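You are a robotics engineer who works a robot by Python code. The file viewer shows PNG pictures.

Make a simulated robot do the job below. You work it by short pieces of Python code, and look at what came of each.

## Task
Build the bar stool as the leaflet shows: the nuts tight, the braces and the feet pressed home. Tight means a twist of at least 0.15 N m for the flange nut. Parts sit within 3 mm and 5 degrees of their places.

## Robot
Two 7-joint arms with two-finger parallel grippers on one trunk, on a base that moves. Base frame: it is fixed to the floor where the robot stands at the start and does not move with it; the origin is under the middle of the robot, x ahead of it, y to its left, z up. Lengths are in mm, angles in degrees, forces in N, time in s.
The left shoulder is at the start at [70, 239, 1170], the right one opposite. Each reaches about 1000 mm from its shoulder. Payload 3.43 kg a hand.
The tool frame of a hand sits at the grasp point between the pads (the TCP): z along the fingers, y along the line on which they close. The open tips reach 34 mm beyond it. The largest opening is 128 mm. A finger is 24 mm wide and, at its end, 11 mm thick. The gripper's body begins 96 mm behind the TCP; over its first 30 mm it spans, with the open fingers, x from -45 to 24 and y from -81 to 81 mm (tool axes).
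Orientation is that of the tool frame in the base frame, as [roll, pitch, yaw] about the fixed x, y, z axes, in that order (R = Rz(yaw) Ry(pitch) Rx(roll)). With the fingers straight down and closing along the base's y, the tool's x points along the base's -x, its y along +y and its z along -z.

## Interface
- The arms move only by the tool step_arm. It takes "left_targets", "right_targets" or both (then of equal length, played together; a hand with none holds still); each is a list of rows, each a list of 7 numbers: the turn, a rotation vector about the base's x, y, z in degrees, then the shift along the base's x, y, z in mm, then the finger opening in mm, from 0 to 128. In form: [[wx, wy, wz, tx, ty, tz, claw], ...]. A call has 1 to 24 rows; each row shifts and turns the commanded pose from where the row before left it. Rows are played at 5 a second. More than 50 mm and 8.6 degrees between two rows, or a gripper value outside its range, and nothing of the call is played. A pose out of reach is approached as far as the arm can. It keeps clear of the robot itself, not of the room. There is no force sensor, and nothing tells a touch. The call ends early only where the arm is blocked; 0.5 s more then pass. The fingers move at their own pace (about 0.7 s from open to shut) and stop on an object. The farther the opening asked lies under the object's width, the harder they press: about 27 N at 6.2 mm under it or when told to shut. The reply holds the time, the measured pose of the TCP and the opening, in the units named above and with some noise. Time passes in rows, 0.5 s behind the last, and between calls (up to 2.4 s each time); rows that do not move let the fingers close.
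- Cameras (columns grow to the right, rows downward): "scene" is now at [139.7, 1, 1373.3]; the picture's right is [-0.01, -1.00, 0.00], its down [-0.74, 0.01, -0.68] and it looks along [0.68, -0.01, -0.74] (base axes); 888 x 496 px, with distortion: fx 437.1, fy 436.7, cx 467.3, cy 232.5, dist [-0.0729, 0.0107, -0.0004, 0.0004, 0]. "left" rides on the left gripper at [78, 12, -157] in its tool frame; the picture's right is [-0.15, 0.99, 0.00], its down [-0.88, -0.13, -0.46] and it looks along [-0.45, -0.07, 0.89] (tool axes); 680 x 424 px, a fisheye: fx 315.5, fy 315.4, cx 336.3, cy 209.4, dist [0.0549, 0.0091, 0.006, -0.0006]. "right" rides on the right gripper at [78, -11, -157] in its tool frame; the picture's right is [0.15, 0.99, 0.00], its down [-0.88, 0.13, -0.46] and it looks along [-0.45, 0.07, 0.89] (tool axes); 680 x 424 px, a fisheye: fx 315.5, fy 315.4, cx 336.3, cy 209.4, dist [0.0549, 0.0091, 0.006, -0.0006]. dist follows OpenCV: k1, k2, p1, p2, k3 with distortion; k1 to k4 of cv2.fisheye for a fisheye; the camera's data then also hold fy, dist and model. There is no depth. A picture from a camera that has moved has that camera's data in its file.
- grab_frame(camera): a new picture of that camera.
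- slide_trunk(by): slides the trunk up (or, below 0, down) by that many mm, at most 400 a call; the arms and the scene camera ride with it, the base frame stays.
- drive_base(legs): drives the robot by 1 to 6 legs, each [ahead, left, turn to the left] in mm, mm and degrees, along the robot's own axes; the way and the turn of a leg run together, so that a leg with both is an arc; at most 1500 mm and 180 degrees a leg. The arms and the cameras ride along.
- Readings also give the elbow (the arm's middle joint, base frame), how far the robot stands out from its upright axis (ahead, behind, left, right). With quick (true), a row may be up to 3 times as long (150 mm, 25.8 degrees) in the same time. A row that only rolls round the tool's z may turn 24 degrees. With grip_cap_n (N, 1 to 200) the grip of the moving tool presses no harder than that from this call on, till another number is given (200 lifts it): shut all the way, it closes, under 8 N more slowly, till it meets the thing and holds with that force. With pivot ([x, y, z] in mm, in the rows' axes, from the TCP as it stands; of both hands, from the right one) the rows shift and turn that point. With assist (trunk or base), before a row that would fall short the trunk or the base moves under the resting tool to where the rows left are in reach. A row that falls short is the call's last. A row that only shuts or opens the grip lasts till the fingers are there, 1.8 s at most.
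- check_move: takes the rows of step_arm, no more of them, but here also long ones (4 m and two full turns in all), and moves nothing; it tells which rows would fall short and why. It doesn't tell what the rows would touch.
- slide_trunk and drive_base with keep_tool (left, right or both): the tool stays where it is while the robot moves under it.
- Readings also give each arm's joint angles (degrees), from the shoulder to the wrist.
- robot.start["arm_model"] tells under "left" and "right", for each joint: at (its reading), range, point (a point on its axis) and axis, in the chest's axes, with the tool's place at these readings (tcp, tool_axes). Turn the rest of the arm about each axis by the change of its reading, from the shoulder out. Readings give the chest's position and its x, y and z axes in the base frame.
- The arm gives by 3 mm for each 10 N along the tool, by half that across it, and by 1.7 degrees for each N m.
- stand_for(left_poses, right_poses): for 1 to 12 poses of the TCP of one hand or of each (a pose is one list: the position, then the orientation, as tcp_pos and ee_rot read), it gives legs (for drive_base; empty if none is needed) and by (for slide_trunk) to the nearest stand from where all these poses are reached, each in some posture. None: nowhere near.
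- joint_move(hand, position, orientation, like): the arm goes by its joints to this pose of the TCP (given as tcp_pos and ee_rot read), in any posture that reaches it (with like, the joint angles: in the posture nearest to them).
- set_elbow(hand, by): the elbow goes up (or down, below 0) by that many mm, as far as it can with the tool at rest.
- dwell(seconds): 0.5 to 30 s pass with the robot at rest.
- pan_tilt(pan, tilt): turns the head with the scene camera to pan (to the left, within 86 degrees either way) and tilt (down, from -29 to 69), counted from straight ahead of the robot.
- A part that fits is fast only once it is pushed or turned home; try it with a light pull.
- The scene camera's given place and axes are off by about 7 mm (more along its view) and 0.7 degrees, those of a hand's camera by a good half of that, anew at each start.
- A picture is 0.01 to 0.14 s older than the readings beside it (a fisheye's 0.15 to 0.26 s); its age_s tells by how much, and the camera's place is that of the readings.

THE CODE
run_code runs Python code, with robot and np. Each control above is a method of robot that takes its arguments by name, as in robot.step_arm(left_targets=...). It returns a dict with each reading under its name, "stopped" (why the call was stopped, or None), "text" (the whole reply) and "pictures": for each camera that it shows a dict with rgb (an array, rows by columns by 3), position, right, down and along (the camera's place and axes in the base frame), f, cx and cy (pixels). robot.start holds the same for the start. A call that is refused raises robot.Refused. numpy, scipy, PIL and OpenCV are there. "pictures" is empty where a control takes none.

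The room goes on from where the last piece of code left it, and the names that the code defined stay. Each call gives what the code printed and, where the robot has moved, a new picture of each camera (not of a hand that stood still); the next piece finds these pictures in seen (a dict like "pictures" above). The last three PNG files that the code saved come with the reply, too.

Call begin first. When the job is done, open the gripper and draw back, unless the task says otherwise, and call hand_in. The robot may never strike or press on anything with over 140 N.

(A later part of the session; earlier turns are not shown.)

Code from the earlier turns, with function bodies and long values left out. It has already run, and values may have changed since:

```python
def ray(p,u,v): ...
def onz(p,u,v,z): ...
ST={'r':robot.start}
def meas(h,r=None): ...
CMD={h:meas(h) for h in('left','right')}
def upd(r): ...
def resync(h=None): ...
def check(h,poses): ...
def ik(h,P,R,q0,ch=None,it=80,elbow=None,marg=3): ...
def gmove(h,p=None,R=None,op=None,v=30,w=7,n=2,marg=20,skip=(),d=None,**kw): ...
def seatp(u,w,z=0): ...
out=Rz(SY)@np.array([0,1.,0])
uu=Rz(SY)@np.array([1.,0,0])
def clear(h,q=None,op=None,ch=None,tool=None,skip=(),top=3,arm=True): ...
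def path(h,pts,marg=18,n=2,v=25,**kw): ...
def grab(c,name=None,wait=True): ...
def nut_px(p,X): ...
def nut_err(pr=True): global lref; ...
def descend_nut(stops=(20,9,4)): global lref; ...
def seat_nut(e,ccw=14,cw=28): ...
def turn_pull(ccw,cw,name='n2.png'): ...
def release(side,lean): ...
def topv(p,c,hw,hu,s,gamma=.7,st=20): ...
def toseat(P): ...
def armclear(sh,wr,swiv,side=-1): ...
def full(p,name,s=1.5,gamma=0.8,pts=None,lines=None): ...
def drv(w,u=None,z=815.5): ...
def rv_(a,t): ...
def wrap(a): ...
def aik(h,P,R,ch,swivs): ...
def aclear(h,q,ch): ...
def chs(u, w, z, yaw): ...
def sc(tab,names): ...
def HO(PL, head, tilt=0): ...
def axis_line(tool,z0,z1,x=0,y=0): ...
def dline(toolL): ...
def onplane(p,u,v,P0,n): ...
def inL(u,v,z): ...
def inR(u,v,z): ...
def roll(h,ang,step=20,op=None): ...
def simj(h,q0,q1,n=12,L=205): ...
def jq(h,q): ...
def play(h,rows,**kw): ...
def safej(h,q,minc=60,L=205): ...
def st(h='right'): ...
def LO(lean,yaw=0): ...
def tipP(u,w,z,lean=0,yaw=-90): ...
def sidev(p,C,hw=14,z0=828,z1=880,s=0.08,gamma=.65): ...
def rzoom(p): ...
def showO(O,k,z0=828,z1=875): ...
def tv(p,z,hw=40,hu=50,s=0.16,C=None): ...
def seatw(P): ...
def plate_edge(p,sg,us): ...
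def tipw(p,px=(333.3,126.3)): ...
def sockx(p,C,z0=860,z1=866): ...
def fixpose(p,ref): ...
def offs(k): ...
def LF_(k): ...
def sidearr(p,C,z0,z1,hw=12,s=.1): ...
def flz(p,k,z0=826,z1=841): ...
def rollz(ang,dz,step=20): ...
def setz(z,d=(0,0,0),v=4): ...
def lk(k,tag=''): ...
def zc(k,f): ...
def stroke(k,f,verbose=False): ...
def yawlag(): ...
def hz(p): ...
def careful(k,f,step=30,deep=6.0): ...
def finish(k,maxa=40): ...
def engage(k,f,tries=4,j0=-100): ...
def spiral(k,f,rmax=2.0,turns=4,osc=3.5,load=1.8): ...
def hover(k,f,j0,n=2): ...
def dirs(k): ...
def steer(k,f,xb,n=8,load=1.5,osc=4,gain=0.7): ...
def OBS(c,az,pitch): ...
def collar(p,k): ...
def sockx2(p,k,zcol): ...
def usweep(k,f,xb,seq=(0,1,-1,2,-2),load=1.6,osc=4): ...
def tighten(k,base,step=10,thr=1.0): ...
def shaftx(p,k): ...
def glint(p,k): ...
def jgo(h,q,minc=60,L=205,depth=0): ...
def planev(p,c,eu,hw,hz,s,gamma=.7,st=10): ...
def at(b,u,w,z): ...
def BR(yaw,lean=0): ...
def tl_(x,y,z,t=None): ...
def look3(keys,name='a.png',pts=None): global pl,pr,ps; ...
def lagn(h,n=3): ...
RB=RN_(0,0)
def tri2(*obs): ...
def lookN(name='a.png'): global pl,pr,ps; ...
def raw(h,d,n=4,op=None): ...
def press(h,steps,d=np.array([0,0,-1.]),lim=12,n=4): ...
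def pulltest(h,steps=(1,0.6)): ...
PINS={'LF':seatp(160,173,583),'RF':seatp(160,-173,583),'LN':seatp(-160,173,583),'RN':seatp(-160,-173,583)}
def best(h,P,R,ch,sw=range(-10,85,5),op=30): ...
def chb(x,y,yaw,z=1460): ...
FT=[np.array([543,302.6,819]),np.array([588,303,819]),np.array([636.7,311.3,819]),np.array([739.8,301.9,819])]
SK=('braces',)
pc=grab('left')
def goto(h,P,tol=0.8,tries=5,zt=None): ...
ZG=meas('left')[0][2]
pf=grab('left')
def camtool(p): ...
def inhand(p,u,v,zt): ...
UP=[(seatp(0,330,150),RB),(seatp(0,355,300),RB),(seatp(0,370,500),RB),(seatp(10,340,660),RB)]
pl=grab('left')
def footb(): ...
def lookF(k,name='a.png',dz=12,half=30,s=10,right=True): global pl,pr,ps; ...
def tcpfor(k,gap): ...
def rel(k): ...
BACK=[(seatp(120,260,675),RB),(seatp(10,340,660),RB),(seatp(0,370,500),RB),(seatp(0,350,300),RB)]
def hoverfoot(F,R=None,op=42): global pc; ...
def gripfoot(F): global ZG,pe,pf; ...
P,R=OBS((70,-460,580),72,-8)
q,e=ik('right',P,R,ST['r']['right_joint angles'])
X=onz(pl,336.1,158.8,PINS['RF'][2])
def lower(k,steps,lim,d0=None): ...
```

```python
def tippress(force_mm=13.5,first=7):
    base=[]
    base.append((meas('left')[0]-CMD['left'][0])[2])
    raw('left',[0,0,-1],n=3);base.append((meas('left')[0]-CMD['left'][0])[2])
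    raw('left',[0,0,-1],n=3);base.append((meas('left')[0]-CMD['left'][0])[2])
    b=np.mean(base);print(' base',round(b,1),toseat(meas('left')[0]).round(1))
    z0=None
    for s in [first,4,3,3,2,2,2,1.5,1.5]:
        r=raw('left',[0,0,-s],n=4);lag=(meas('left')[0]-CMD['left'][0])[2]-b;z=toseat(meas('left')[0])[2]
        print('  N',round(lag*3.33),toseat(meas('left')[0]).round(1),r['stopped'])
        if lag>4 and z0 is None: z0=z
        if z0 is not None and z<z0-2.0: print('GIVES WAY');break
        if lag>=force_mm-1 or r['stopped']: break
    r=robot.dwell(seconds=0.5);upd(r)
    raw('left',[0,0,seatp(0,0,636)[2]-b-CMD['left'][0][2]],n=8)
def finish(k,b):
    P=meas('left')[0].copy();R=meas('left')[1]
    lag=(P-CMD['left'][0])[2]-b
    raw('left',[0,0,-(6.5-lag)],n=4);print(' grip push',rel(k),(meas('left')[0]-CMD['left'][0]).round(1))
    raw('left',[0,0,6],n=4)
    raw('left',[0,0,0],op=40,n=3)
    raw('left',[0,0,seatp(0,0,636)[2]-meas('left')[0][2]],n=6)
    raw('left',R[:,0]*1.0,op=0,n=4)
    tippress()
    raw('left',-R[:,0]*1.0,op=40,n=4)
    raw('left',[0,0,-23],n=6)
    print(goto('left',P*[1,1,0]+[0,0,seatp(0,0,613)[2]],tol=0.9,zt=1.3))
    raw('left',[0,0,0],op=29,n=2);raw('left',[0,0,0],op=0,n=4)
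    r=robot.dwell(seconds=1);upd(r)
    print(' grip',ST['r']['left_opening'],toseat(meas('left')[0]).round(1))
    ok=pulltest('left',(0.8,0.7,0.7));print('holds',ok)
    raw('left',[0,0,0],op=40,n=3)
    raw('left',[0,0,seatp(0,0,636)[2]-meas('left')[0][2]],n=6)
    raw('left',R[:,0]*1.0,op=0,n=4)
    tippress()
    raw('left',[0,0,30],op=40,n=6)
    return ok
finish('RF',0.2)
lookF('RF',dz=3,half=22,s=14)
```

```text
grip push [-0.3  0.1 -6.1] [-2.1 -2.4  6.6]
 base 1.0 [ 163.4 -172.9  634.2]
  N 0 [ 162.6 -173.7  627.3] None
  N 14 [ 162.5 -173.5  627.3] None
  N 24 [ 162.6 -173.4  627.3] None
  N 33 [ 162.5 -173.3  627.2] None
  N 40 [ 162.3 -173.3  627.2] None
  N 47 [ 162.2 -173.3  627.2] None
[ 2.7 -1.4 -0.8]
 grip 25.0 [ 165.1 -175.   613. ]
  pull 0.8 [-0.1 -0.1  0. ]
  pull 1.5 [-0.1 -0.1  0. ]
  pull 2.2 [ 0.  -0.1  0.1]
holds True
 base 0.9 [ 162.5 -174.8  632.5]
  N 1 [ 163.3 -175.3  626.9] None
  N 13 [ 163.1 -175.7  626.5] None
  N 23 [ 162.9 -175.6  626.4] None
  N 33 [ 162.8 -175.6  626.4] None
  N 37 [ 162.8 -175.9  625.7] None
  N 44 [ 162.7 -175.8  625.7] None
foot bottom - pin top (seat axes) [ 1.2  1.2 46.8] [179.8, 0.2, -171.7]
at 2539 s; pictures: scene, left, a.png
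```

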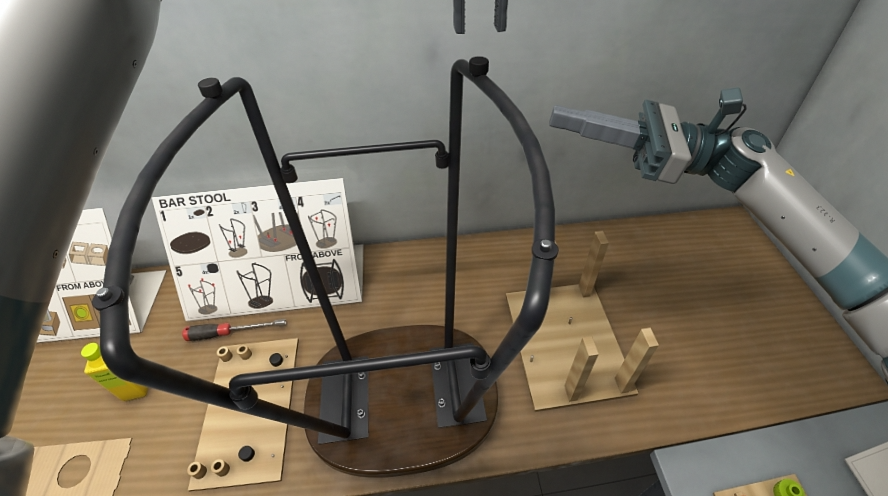

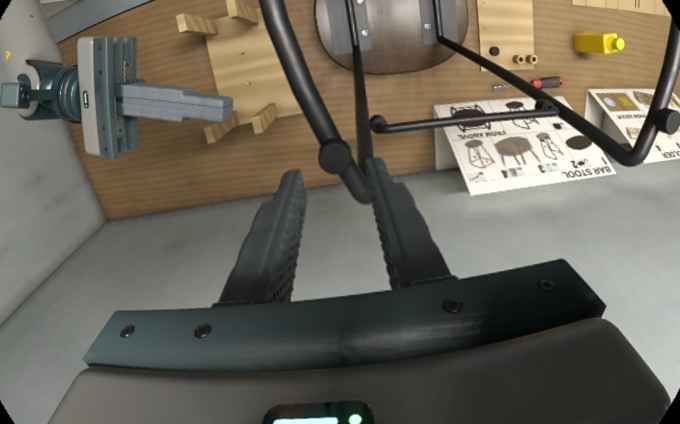

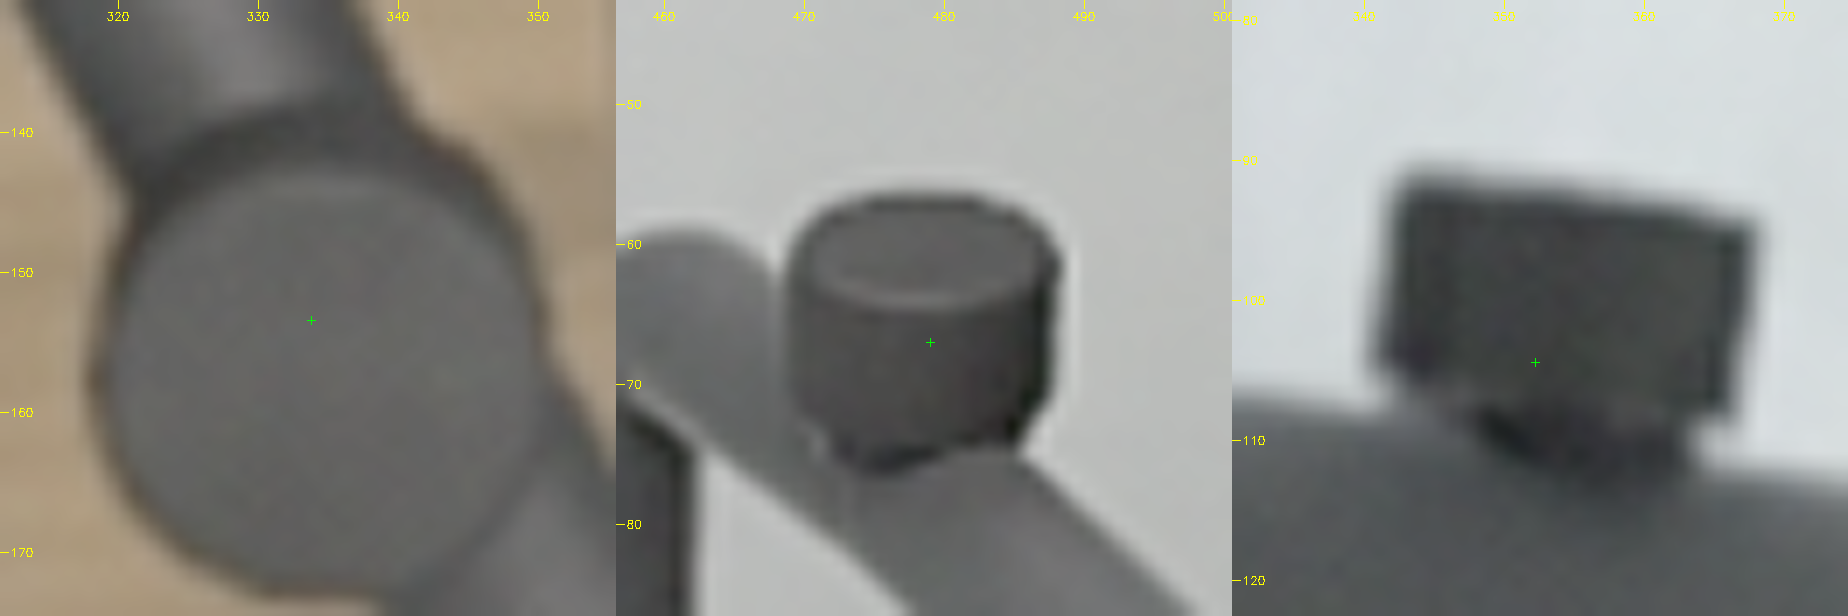

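```python
P,R=OBS((-60,-570,580),72,-8)
q,e=ik('right',P,R,ST['r']['right_joint angles']);print(q.round(),e,clear('right',q=q))
r1=gmove('right',P,R,marg=25);st('right')
ok=path('left',[(seatp(120,-120,690),RB),(seatp(40,-20,695),RB),(seatp(0,100,695),RB),(seatp(-5,232,690),RB)],skip=SK)
if ok and r1 is not None:
    r=robot.drive_base(legs=[[0,110,0]]);upd(r);print(r['stopped']);resync()
    print(ST['r']['chest position'],toseat(meas('left')[0]),toseat(meas('right')[0]),clear('left'),clear('right'))
    ok=path('left',BACK[1:],skip=SK)
    if ok: hoverfoot(FT[0])
```

```text
[ 29.  63. -29. 103. -18.  55. -86.] 1.7378571058866466e-07 [(163, ('finger', 'frame2')), (251, ('upper', 'frame2')), (277, ('body', 'frame2'))]
J [ 27  64 -27 103 -17  56 -87] elb [ 339 -725 1297] tcp [702.3, -389.6, 1355.1] [-0.9, -82.1, -98.9] ch 1458.8
[ 118. -121.  692.] elb [-57. 164. 849.] [(88, ('upper', 'frame1')), (89, ('finger', 'frame2'))]
[ 38. -21. 697.] elb [-86. 291. 866.] [(107, ('upper', 'frame1')), (168, ('finger', 'frame2'))]
[  1.  99. 697.] elb [-131.  402.  844.] [(114, ('finger', 'frame1')), (120, ('upper', 'frame1'))]
[ -6. 231. 689.] elb [-197.  489.  808.] [(81, ('finger', 'frame1')), (132, ('upper', 'frame1'))]
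None
[155.1, -3.5, 1457.2] [  7.42440023 338.94102767 690.4       ] [  -6.71885298 -305.26485432  523.9       ] [(128, ('finger', 'frame1')), (165, ('upper', 'frame1')), (222, ('body', 'frame1'))] [(62, ('finger', 'frame2')), (175, ('body', 'frame2')), (197, ('upper', 'frame2'))]
[  8. 339. 661.] elb [-182.  603.  793.] [(111, ('finger', 'frame1')), (166, ('upper', 'frame1'))]
[  1. 370. 500.] elb [-201.  642.  714.] [(94, ('body', 'frame1')), (119, ('finger', 'frame1'))]
[  1. 352. 298.] elb [-160.  628.  651.] [(88, ('wrist', 'frame1')), (98, ('fore', 'frame1'))]
J [  68   51 -124  115   49  -54   91] elb [ 482  555 1328] tcp [542.5, 300.6, 876.5] [-179.9, -0.4, -171.5] ch 1456.1
[(99, ('body', 'frame1')), (116, ('wrist', 'frame1')), (125, ('fore', 'frame1'))] [ 0.2 -1.8 57.5] [[336.5 170.4]]
at 2574 s; pictures: scene, right, left, a.png
```

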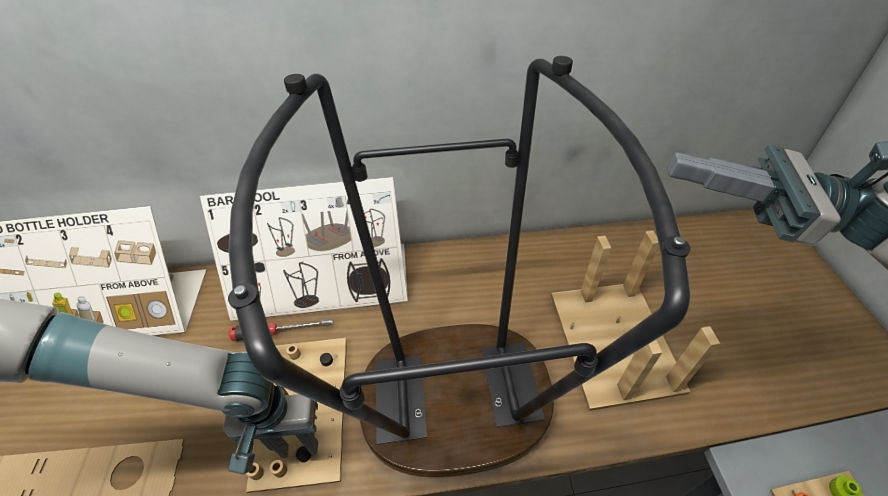

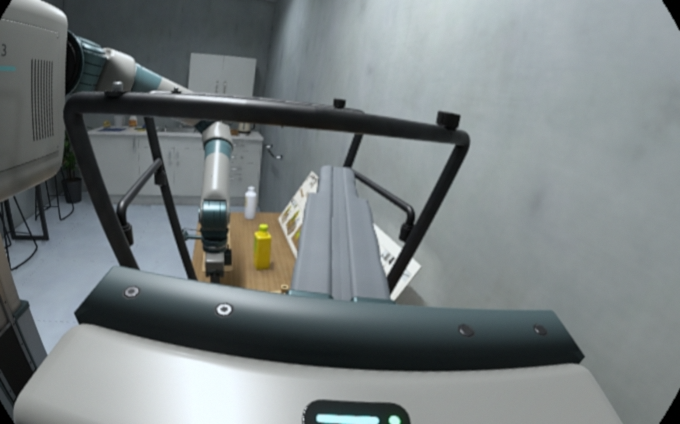

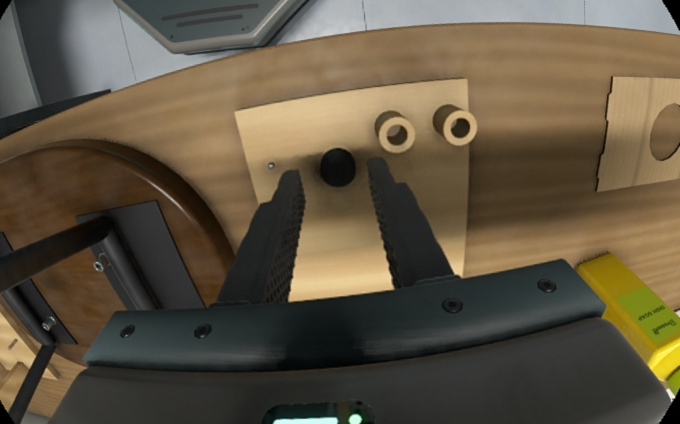

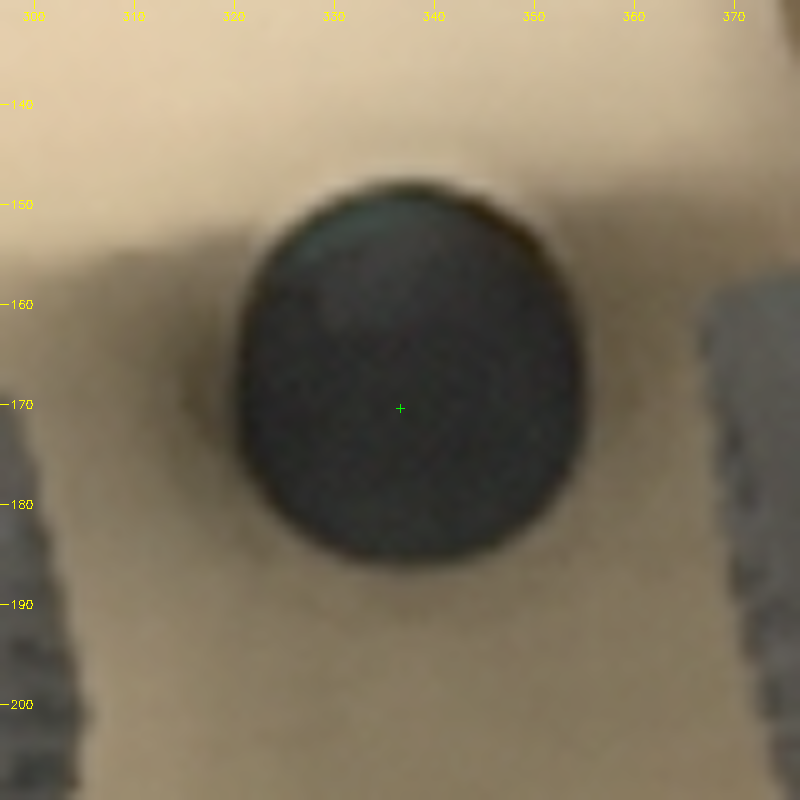

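```python
F=onz(pc,337.7,169.8,819);C=onz(pc,397,134,831);print((toseat(C)-toseat(F)).round(1))
raw('left',[0,0,0],op=36,n=2)
gripfoot(F)
```

```text
[-23.3  42.   12. ]
[ 0.25601631  0.49488394 -0.3       ]
grip 25.0 [-2.1  1.2 24.3]
25.0
at 2582 s; pictures: scene, left, a.png
```

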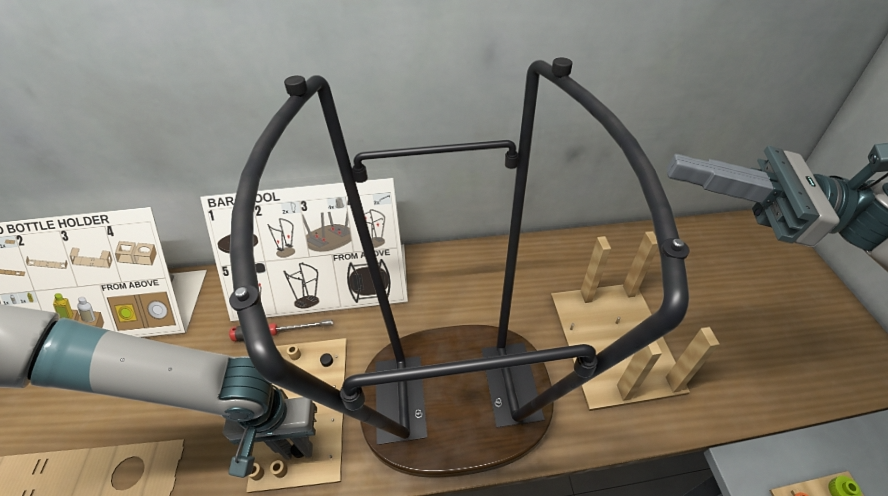

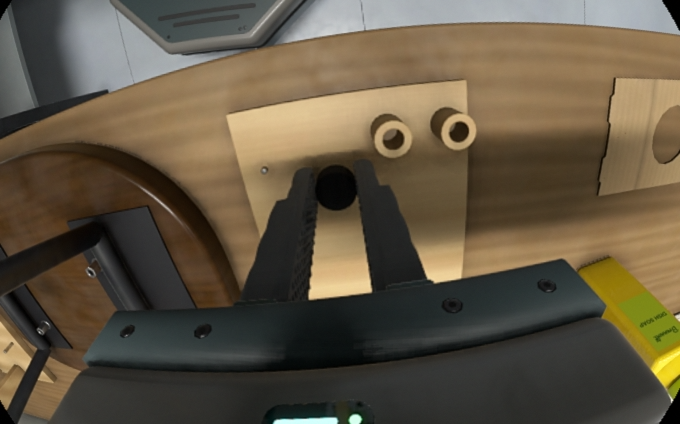

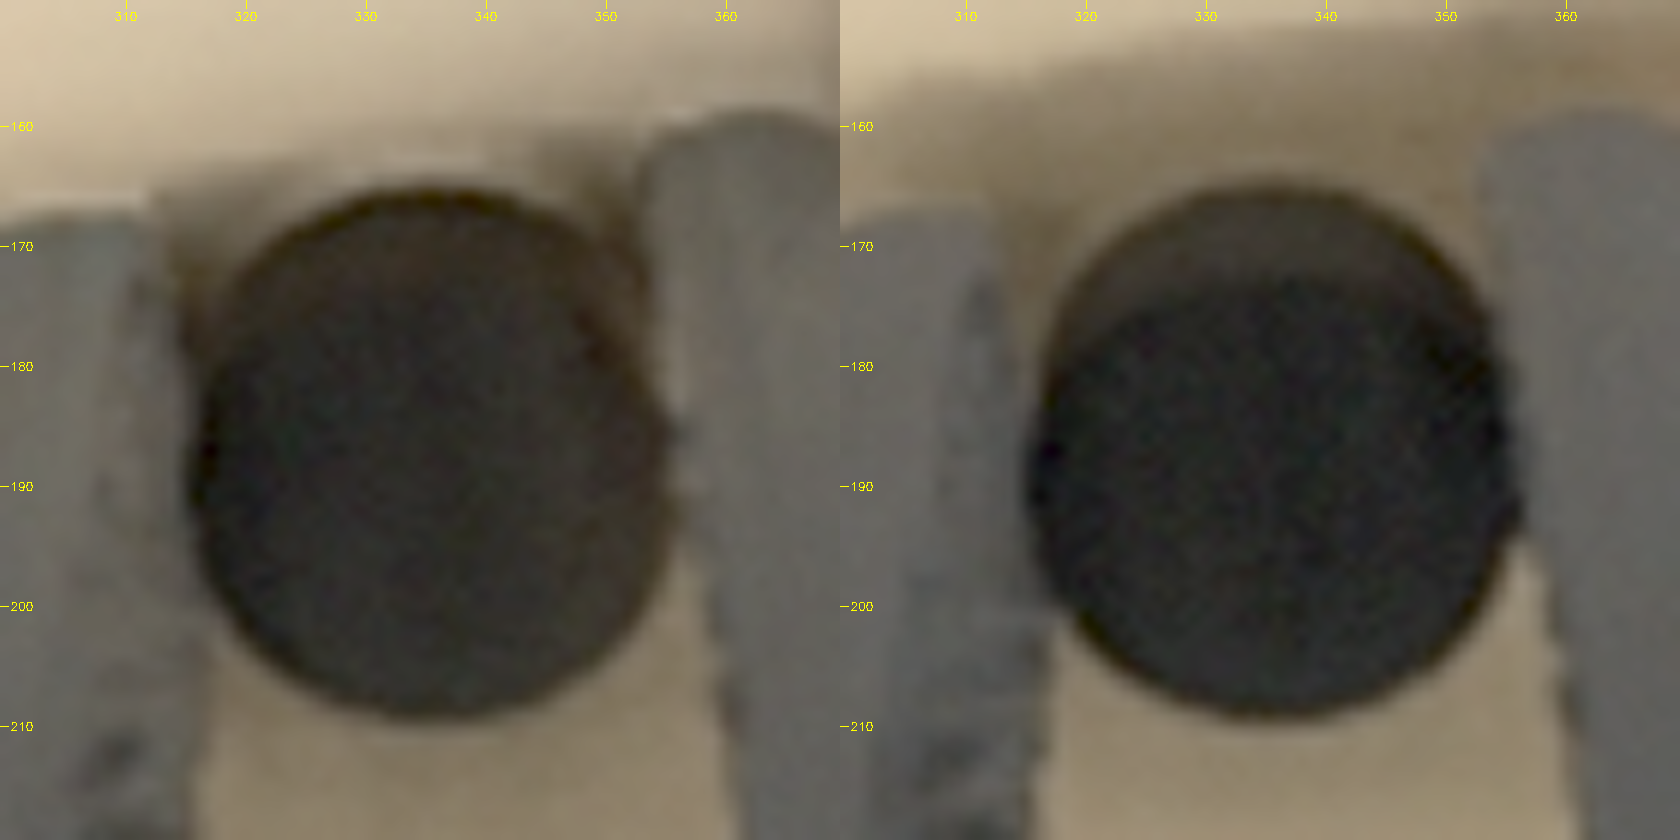

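```python
FH=inhand(pf,335.6,190.7,ZG);print(FH)
ok=path('left',UP[:3]+[(seatp(10,340,685),RB)],skip=SK)
if ok:
    r=robot.drive_base(legs=[[-60,-110,0]]);upd(r);print(r['stopped']);resync()
    print(ST['r']['chest position'],toseat(meas('left')[0]),toseat(meas('right')[0]),clear('left'),clear('right'))
    P,R=OBS((-140,-470,580),85,-8)
    q,e=ik('right',P,R,ST['r']['right_joint angles']);print(q.round(),e,clear('right',q=q))
    r1=gmove('right',P,R,marg=25);st('right')
    ok=path('left',[(seatp(-60,100,695),RB),(seatp(-90,-40,695),RB)],skip=SK)
    st('left')
    print(check('left',[(seatp(-140,-140,685),RB),(PINS['RN']+[0,0,85],RB),(PINS['RN']+[0,0,25],RB)])['text'])
```

```text
[-1.97010689  0.90364745 24.3       ]
[ -1. 330. 150.] elb [-111.  586.  580.] [(88, ('finger', 'braces')), (160, ('wrist', 'frame1'))]
[ -1. 355. 299.] elb [-164.  633.  647.] [(90, ('wrist', 'frame1')), (99, ('fore', 'frame1'))]
[  0. 369. 498.] elb [-196.  648.  708.] [(92, ('body', 'frame1')), (126, ('finger', 'frame1'))]
[ 12. 340. 685.] elb [-179.  599.  800.] [(131, ('finger', 'frame1')), (166, ('upper', 'frame1'))]
None
[97.1, -109.4, 1455.4] [-62.03748251 240.33546572 683.1       ] [ -79.02963459 -401.23151969  525.        ] [(76, ('finger', 'frame1')), (182, ('upper', 'frame1')), (205, ('body', 'frame1'))] [(160, ('finger', 'frame2')), (281, ('body', 'frame2')), (294, ('upper', 'frame2'))]
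[ 30.  60. -33. 114. -21.  55. -83.] 2.7101111126942906e-06 [(75, ('finger', 'frame2')), (200, ('body', 'frame2')), (252, ('flange', 'frame2'))]
J [ 29  61 -31 114 -21  55 -83] elb [ 296 -715 1274] tcp [571.6, -305.7, 1354.6] [-0.2, -81.9, -86.7] ch 1454.9
[-62.  98. 696.] elb [-198.  400.  856.] [(114, ('finger', 'frame1')), (166, ('upper', 'frame1'))]
[-89. -43. 695.] elb [-169.  288.  894.] [(147, ('finger', 'frame2')), (155, ('upper', 'frame1'))]
J [133  25 -99 101 129 -93  82] elb [ 457  280 1725] tcp [583.4, -35.3, 1525.4] [-179.9, 0.1, -171.9] ch 1456.1
every row is in reach
every row is in reach
at 2613 s; pictures: scene, right, left
```

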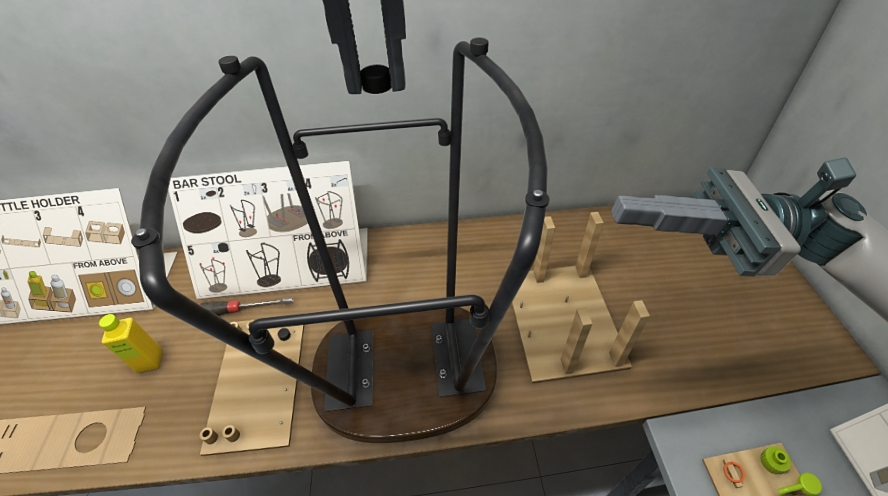

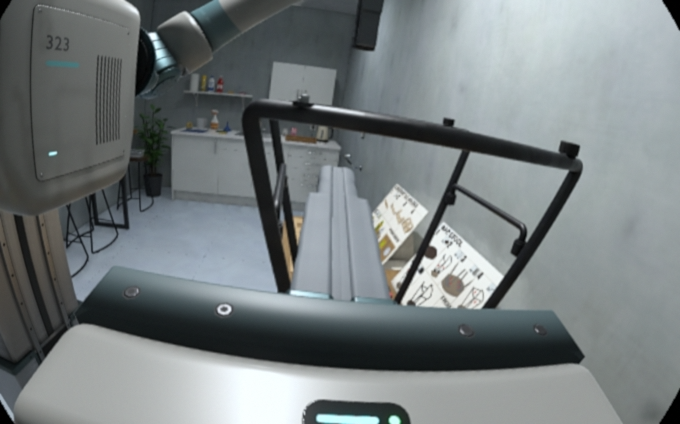

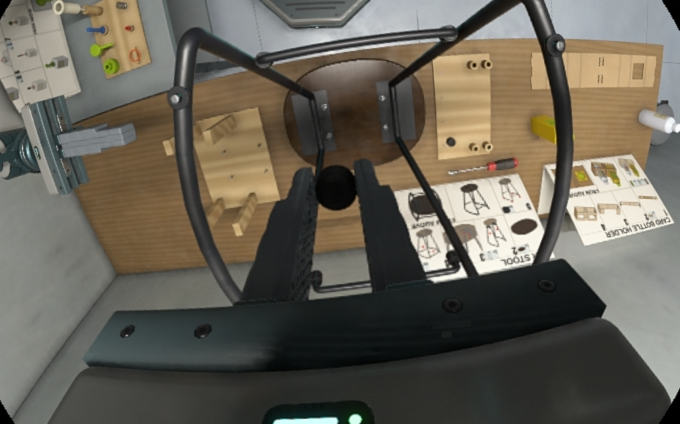

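```python
def cit(p):
    P,R=meas('left');return (R.T@(np.array(p['position'])-P)).round(1),(R.T@np.array(p['along'])).round(3)
p=grab('left');print(cit(p),inhand(p,335.6,190.7,ZG))
r=robot.dwell(seconds=0.5);upd(r)
p=grab('left');print(cit(p),inhand(p,335.6,190.7,ZG))
ok=path('left',[(seatp(-140,-140,685),RB),(PINS['RN']+[0,0,88],RB)],skip=SK)
st('left')
lookF('RN',dz=20,half=40,s=8);print(cit(pl),inhand(pl,335.6,190.7,ZG))
```

```text
(array([  75.5,   14. , -152. ]), array([-0.457, -0.065,  0.887])) [-2.38078183  2.76206778 24.3       ]
(array([  76.6,   11.7, -150.2]), array([-0.456, -0.065,  0.887])) [-0.51623583  0.43409273 24.3       ]
[-141. -144.  688.] elb [-169.  199.  912.] [(81, ('finger', 'frame2')), (153, ('upper', 'frame1'))]
[-164. -178.  671.] elb [-172.  166.  918.] [(63, ('finger', 'frame2')), (153, ('upper', 'frame1'))]
J [134   8 -96  99 132 -85  94] elb [ 472  159 1748] tcp [529.4, -180.3, 1501.2] [-180.0, 0.1, -171.9] ch 1454.9
foot bottom - pin top (seat axes) [ 0.2 -3.8 51.9] [-180.0, 0.1, -171.9]
(array([  77. ,   14.1, -151.3]), array([-0.456, -0.065,  0.888])) [-0.4790797   2.77157292 24.3       ]
at 2621 s; pictures: scene, left, a.png
```

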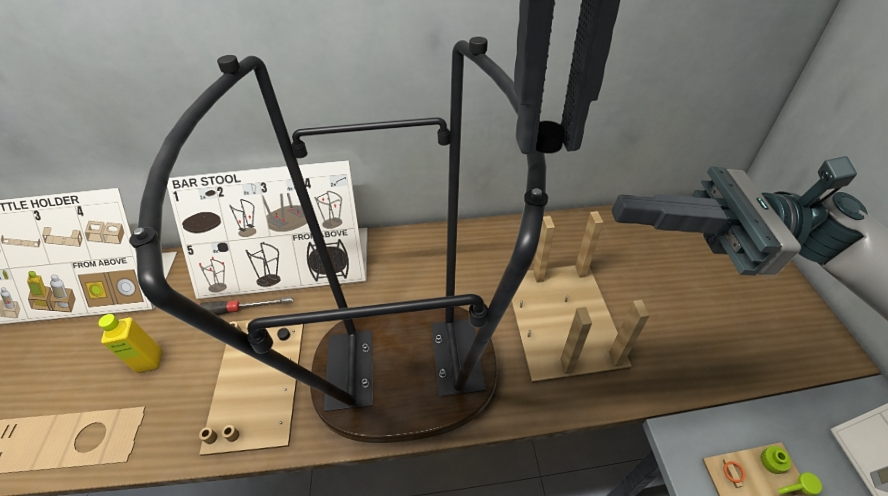

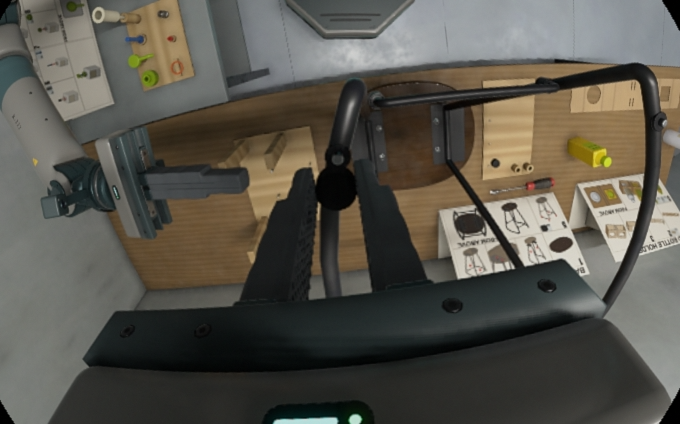

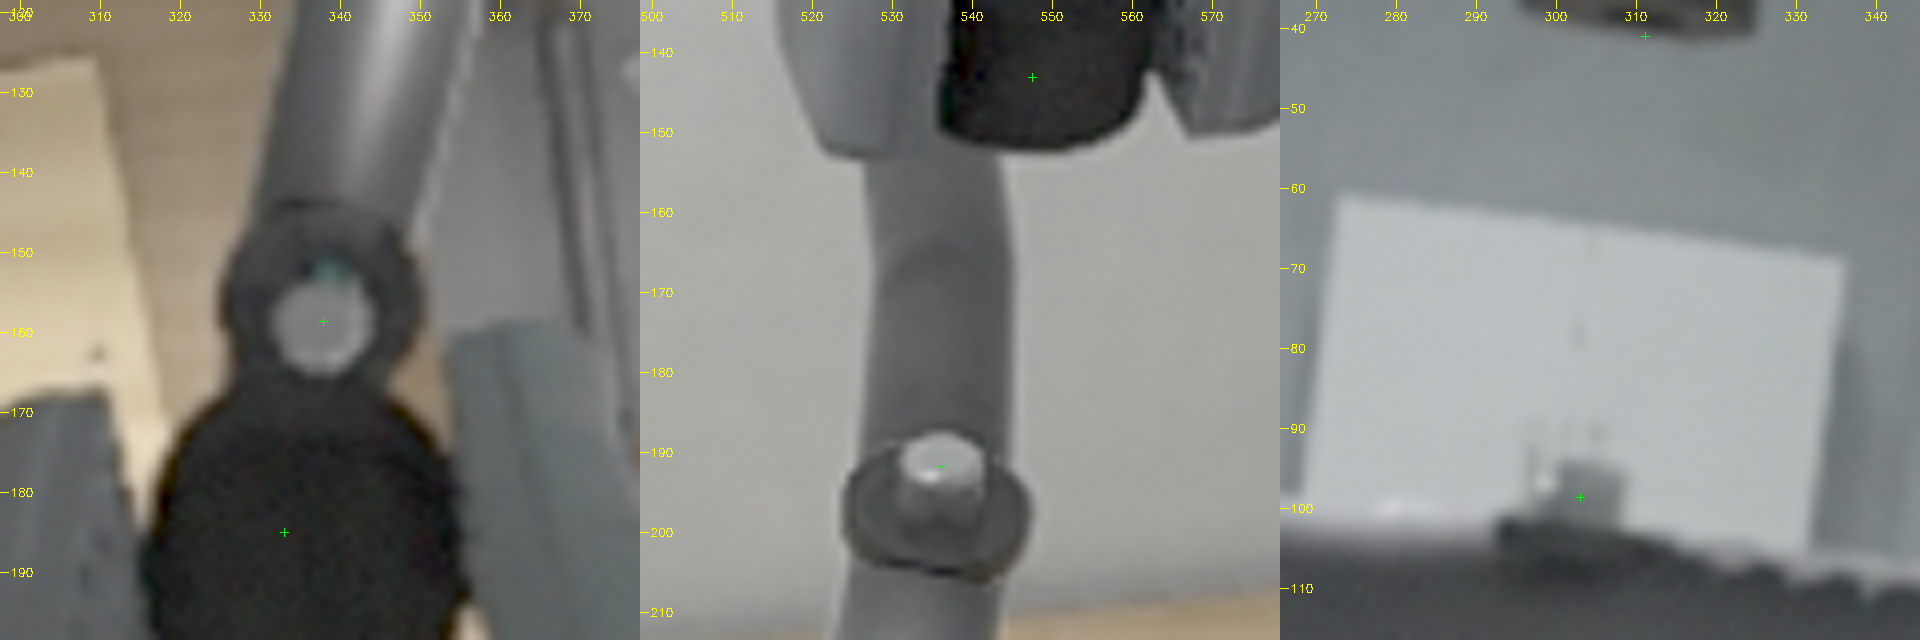

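```python
def inhand(p,u,v,zt):
    P,R=p['tool'];o=np.array(p['position']);d=ray(p,u,v);d=d[1] if isinstance(d,tuple) else d
    o=R.T@(o-P);d=R.T@d;return o+d*(zt-o[2])/d[2]
print(inhand(pl,335.1,187.7,22.2),inhand(pl,335.1,187.3,24.7))
FH=inhand(pl,335.6,190.7,ZG);print(FH)
def pinfrom(p,u,v,z=seatp(0,0,581.6)[2]):
    P,R=meas('left');zt=(P[2]-z)
    X=P+R@inhand(p,u,v,zt);X[2]=z;return X
X=pinfrom(pl,337.8,159.2);print(toseat(X).round(1));PINS['RN']=X
print(goto('left',tcpfor('RN',48),zt=2))
lookF('RN',dz=20,half=30,s=10,name='a.png')
```

```text
[ 1.27368416  1.31590834 22.2       ] [ 0.45929852  1.19578697 24.7       ]
[-1.64344261  1.17824559 24.3       ]
[-160.4 -175.7  581.6]
[-0.21554638  0.51612493 -0.19707484]
foot bottom - pin top (seat axes) [-1.3 -0.6 47.9] [-180.0, 0.1, -171.9]
at 2628 s; pictures: scene, left, a.png
```

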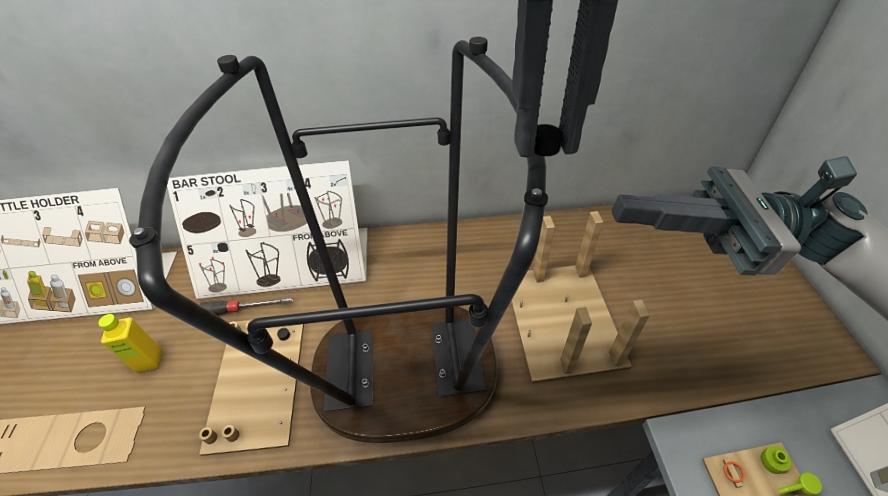

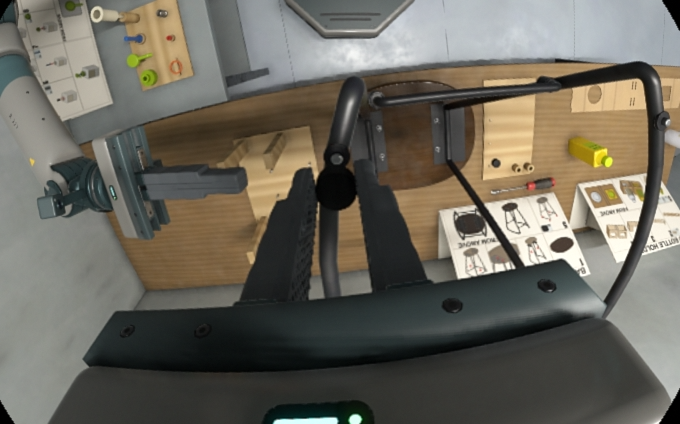

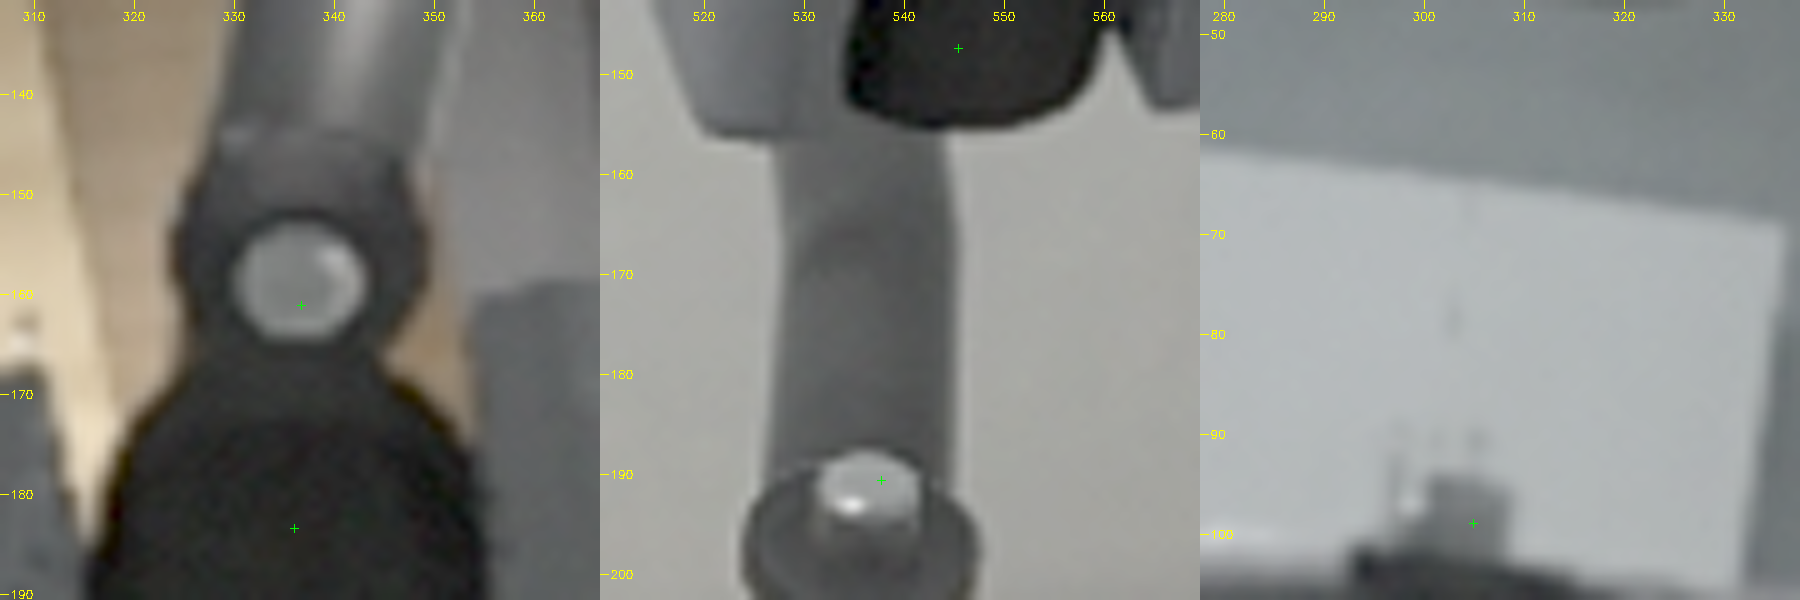

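```python
X2=pinfrom(pl,336.6,158.7);print(toseat(X2).round(1));PINS['RN']=(PINS['RN']+X2)/2
raw('left',[0,0,-40],n=8)
print(goto('left',tcpfor('RN',4),tol=0.7,zt=1.5))
lookF('RN',dz=3,half=22,s=14)
print((meas('left')[0]-CMD['left'][0]).round(1))
```

```text
[-161.8 -175.3  581.6]
[ 1.61813954 -0.30190549  0.00292516]
foot bottom - pin top (seat axes) [ 1.7 -0.5  3.9] [-180.0, 0.1, -171.9]
[-2.1 -0.8  0.7]
at 2635 s; pictures: scene, left, a.png
```

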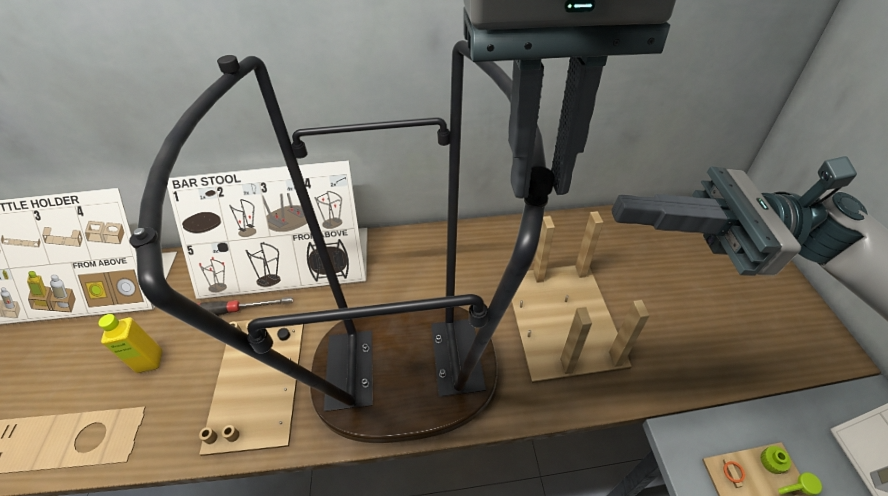

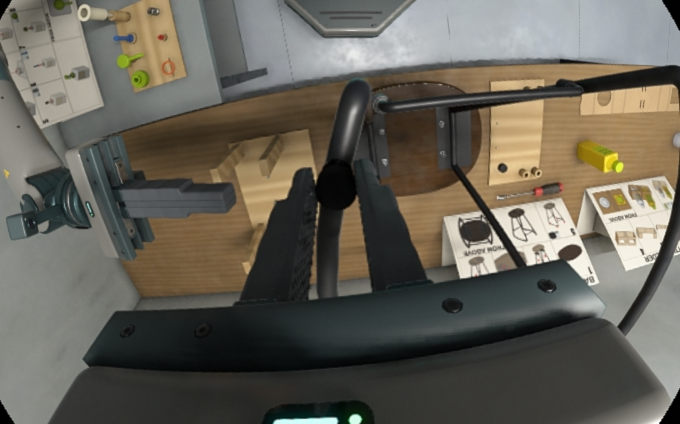

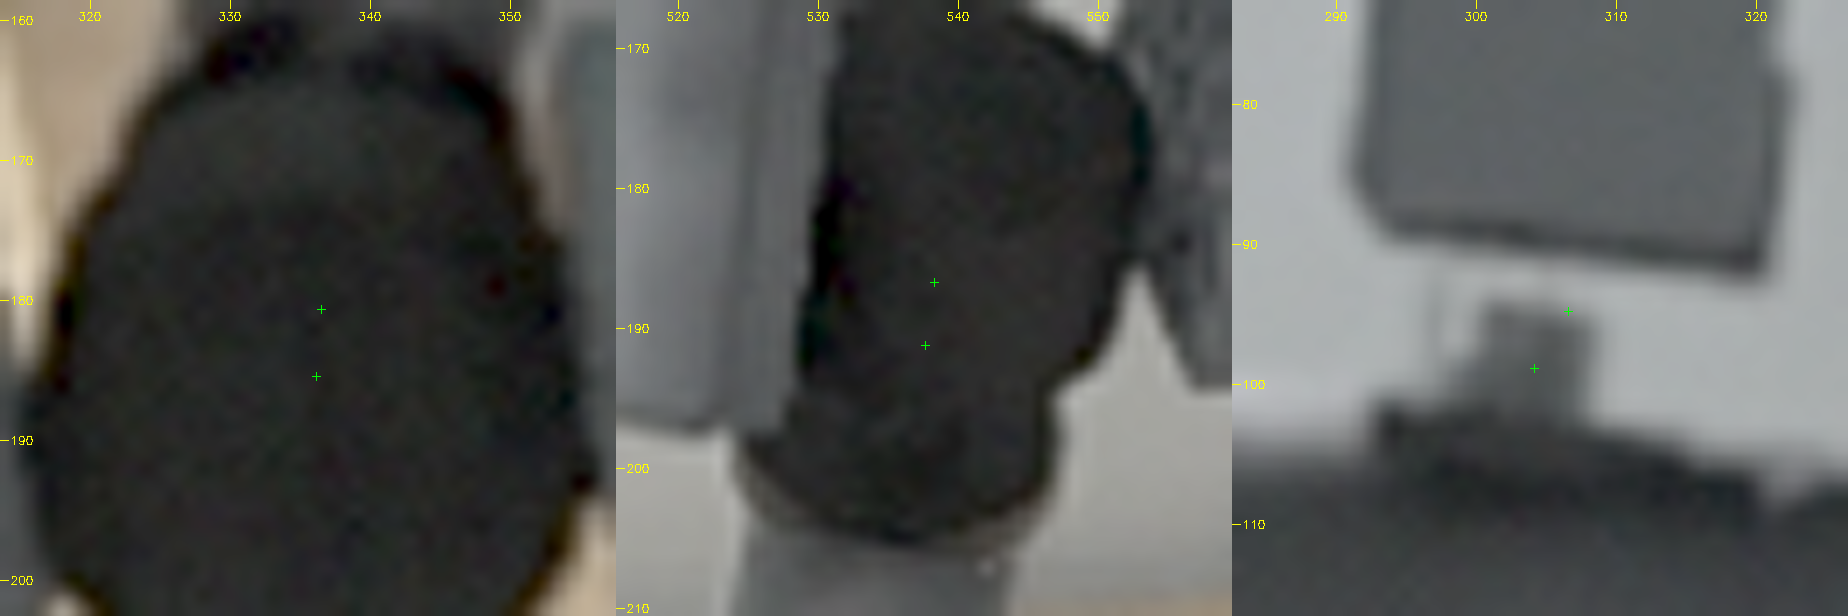

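```python
raw('left',-uu*1.8+out*0.5,n=3);print(rel('RN'))
lower('RN',[2,2,2,2,2,2],lim=3.0)
lookF('RN',dz=0,half=22,s=14)
```

```text
[ 1.1 -0.8  5.3]
  lag [-2.5  0.   1.3] rel [-0.4  0.9  2.5] [-180.0, 0.1, -172.0] 25.0 None
  lag [-1.6 -0.8  2.3] rel [ 0.4 -0.1  1.5] [-180.0, 0.1, -171.9] 25.0 None
  lag [-2.   0.2  1.8] rel [ 0.1  0.9 -1. ] [-179.9, 0.0, -172.0] 25.0 None
  lag [-1.5 -0.6  2. ] rel [ 0.5  0.1 -2.8] [-180.0, 0.1, -171.9] 25.0 None
  lag [-2.5  0.   1.8] rel [-0.4  0.9 -5. ] [-180.0, 0.0, -171.9] 25.0 None
  lag [-2.6 -0.6  3.1] rel [-0.6  0.2 -5.7] [-179.8, 0.0, -171.9] 25.0 None
foot bottom - pin top (seat axes) [-0.6  0.2 -5.7] [180.0, 0.0, -172.1]
at 2642 s; pictures: scene, left, a.png
```

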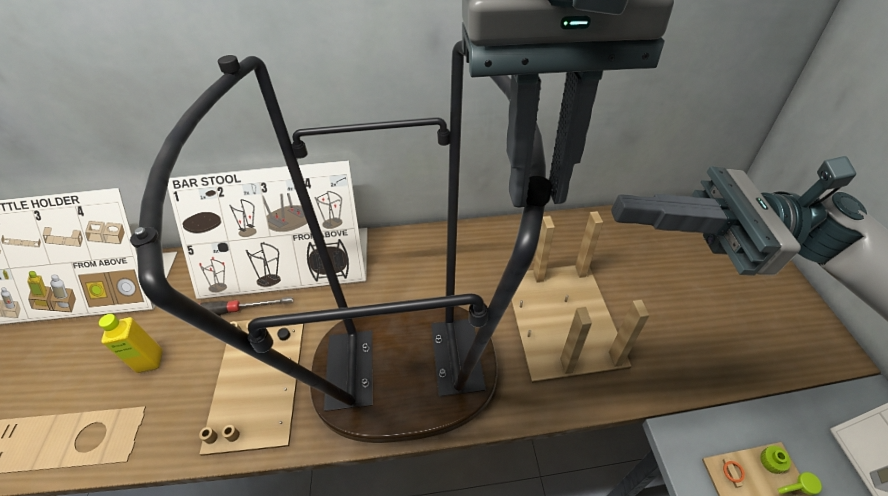

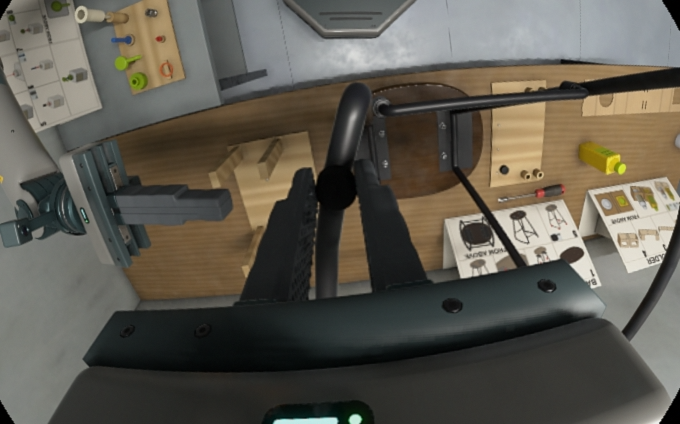

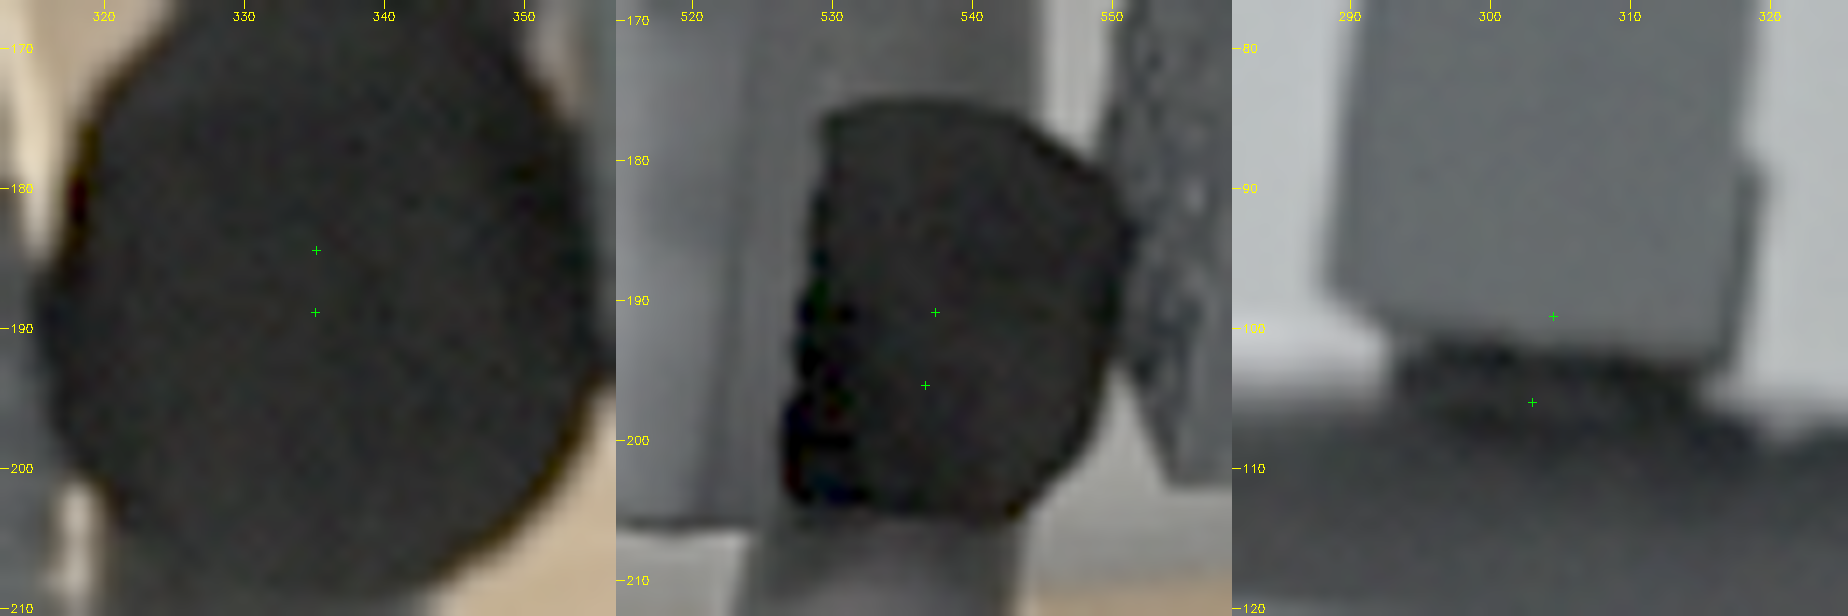

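```python
def finish(k,b):
    P=meas('left')[0].copy();R=meas('left')[1]
    lag=(P-CMD['left'][0])[2]-b
    raw('left',[0,0,-(6.5-lag)],n=4);print(' grip push',rel(k),(meas('left')[0]-CMD['left'][0]).round(1))
    raw('left',[0,0,6],n=4)
    raw('left',[0,0,0],op=40,n=3)
    raw('left',[0,0,seatp(0,0,636)[2]-meas('left')[0][2]],n=6)
    raw('left',R[:,0]*FH[0],op=0,n=4);P=P+R[:,0]*FH[0]
    tippress()
    raw('left',[0,0,0],op=40,n=4)
    raw('left',[0,0,-23],n=6)
    print(goto('left',P*[1,1,0]+[0,0,seatp(0,0,613)[2]],tol=1.0,zt=1.3))
    raw('left',[0,0,0],op=29,n=2);raw('left',[0,0,0],op=0,n=4)
    r=robot.dwell(seconds=1);upd(r)
    print(' grip',ST['r']['left_opening'],toseat(meas('left')[0]).round(1))
    ok=pulltest('left',(0.8,0.7,0.7));print('holds',ok)
    raw('left',[0,0,0],op=40,n=3)
    raw('left',[0,0,seatp(0,0,636)[2]-meas('left')[0][2]],n=6)
    raw('left',[0,0,0],op=0,n=4)
    tippress()
    raw('left',[0,0,30],op=40,n=6)
    return ok
finish('RN',1.8)
lookF('RN',dz=3,half=22,s=14)
```

```text
grip push [-0.7  0.2 -5.8] [-2.7 -0.7  8.2]
 base 1.5 [-160.6 -177.7  633.4]
  N 3 [-161.2 -176.6  627.3] None
  N 16 [-161.3 -176.6  627.3] None
  N 26 [-161.3 -176.5  627.2] None
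  N 36 [-161.3 -176.5  627.2] None
  N 42 [-161.4 -176.5  627.2] None
[ 0.67215454 -0.02588222 -0.9       ]
 grip 24.8 [-161.5 -176.   613.2]
  pull 0.8 [0.1 0.  0. ]
  pull 1.5 [0.1 0.2 0.2]
  pull 2.2 [ 0.4 -0.8  2.2]
holds False
 base 2.1 [-161.5 -177.8  633.8]
  N -1 [-161.3 -177.7  626.7] None
  N 13 [-161.6 -177.9  626.8] None
  N 22 [-161.8 -178.   626.7] None
  N 32 [-161.8 -178.1  626.7] None
  N 39 [-161.9 -178.1  626.7] None
  N 46 [-161.9 -178.   626.7] None
foot bottom - pin top (seat axes) [ 3.2  0.5 45.4] [179.9, 0.1, -172.0]
at 2687 s; pictures: scene, left, a.png
```

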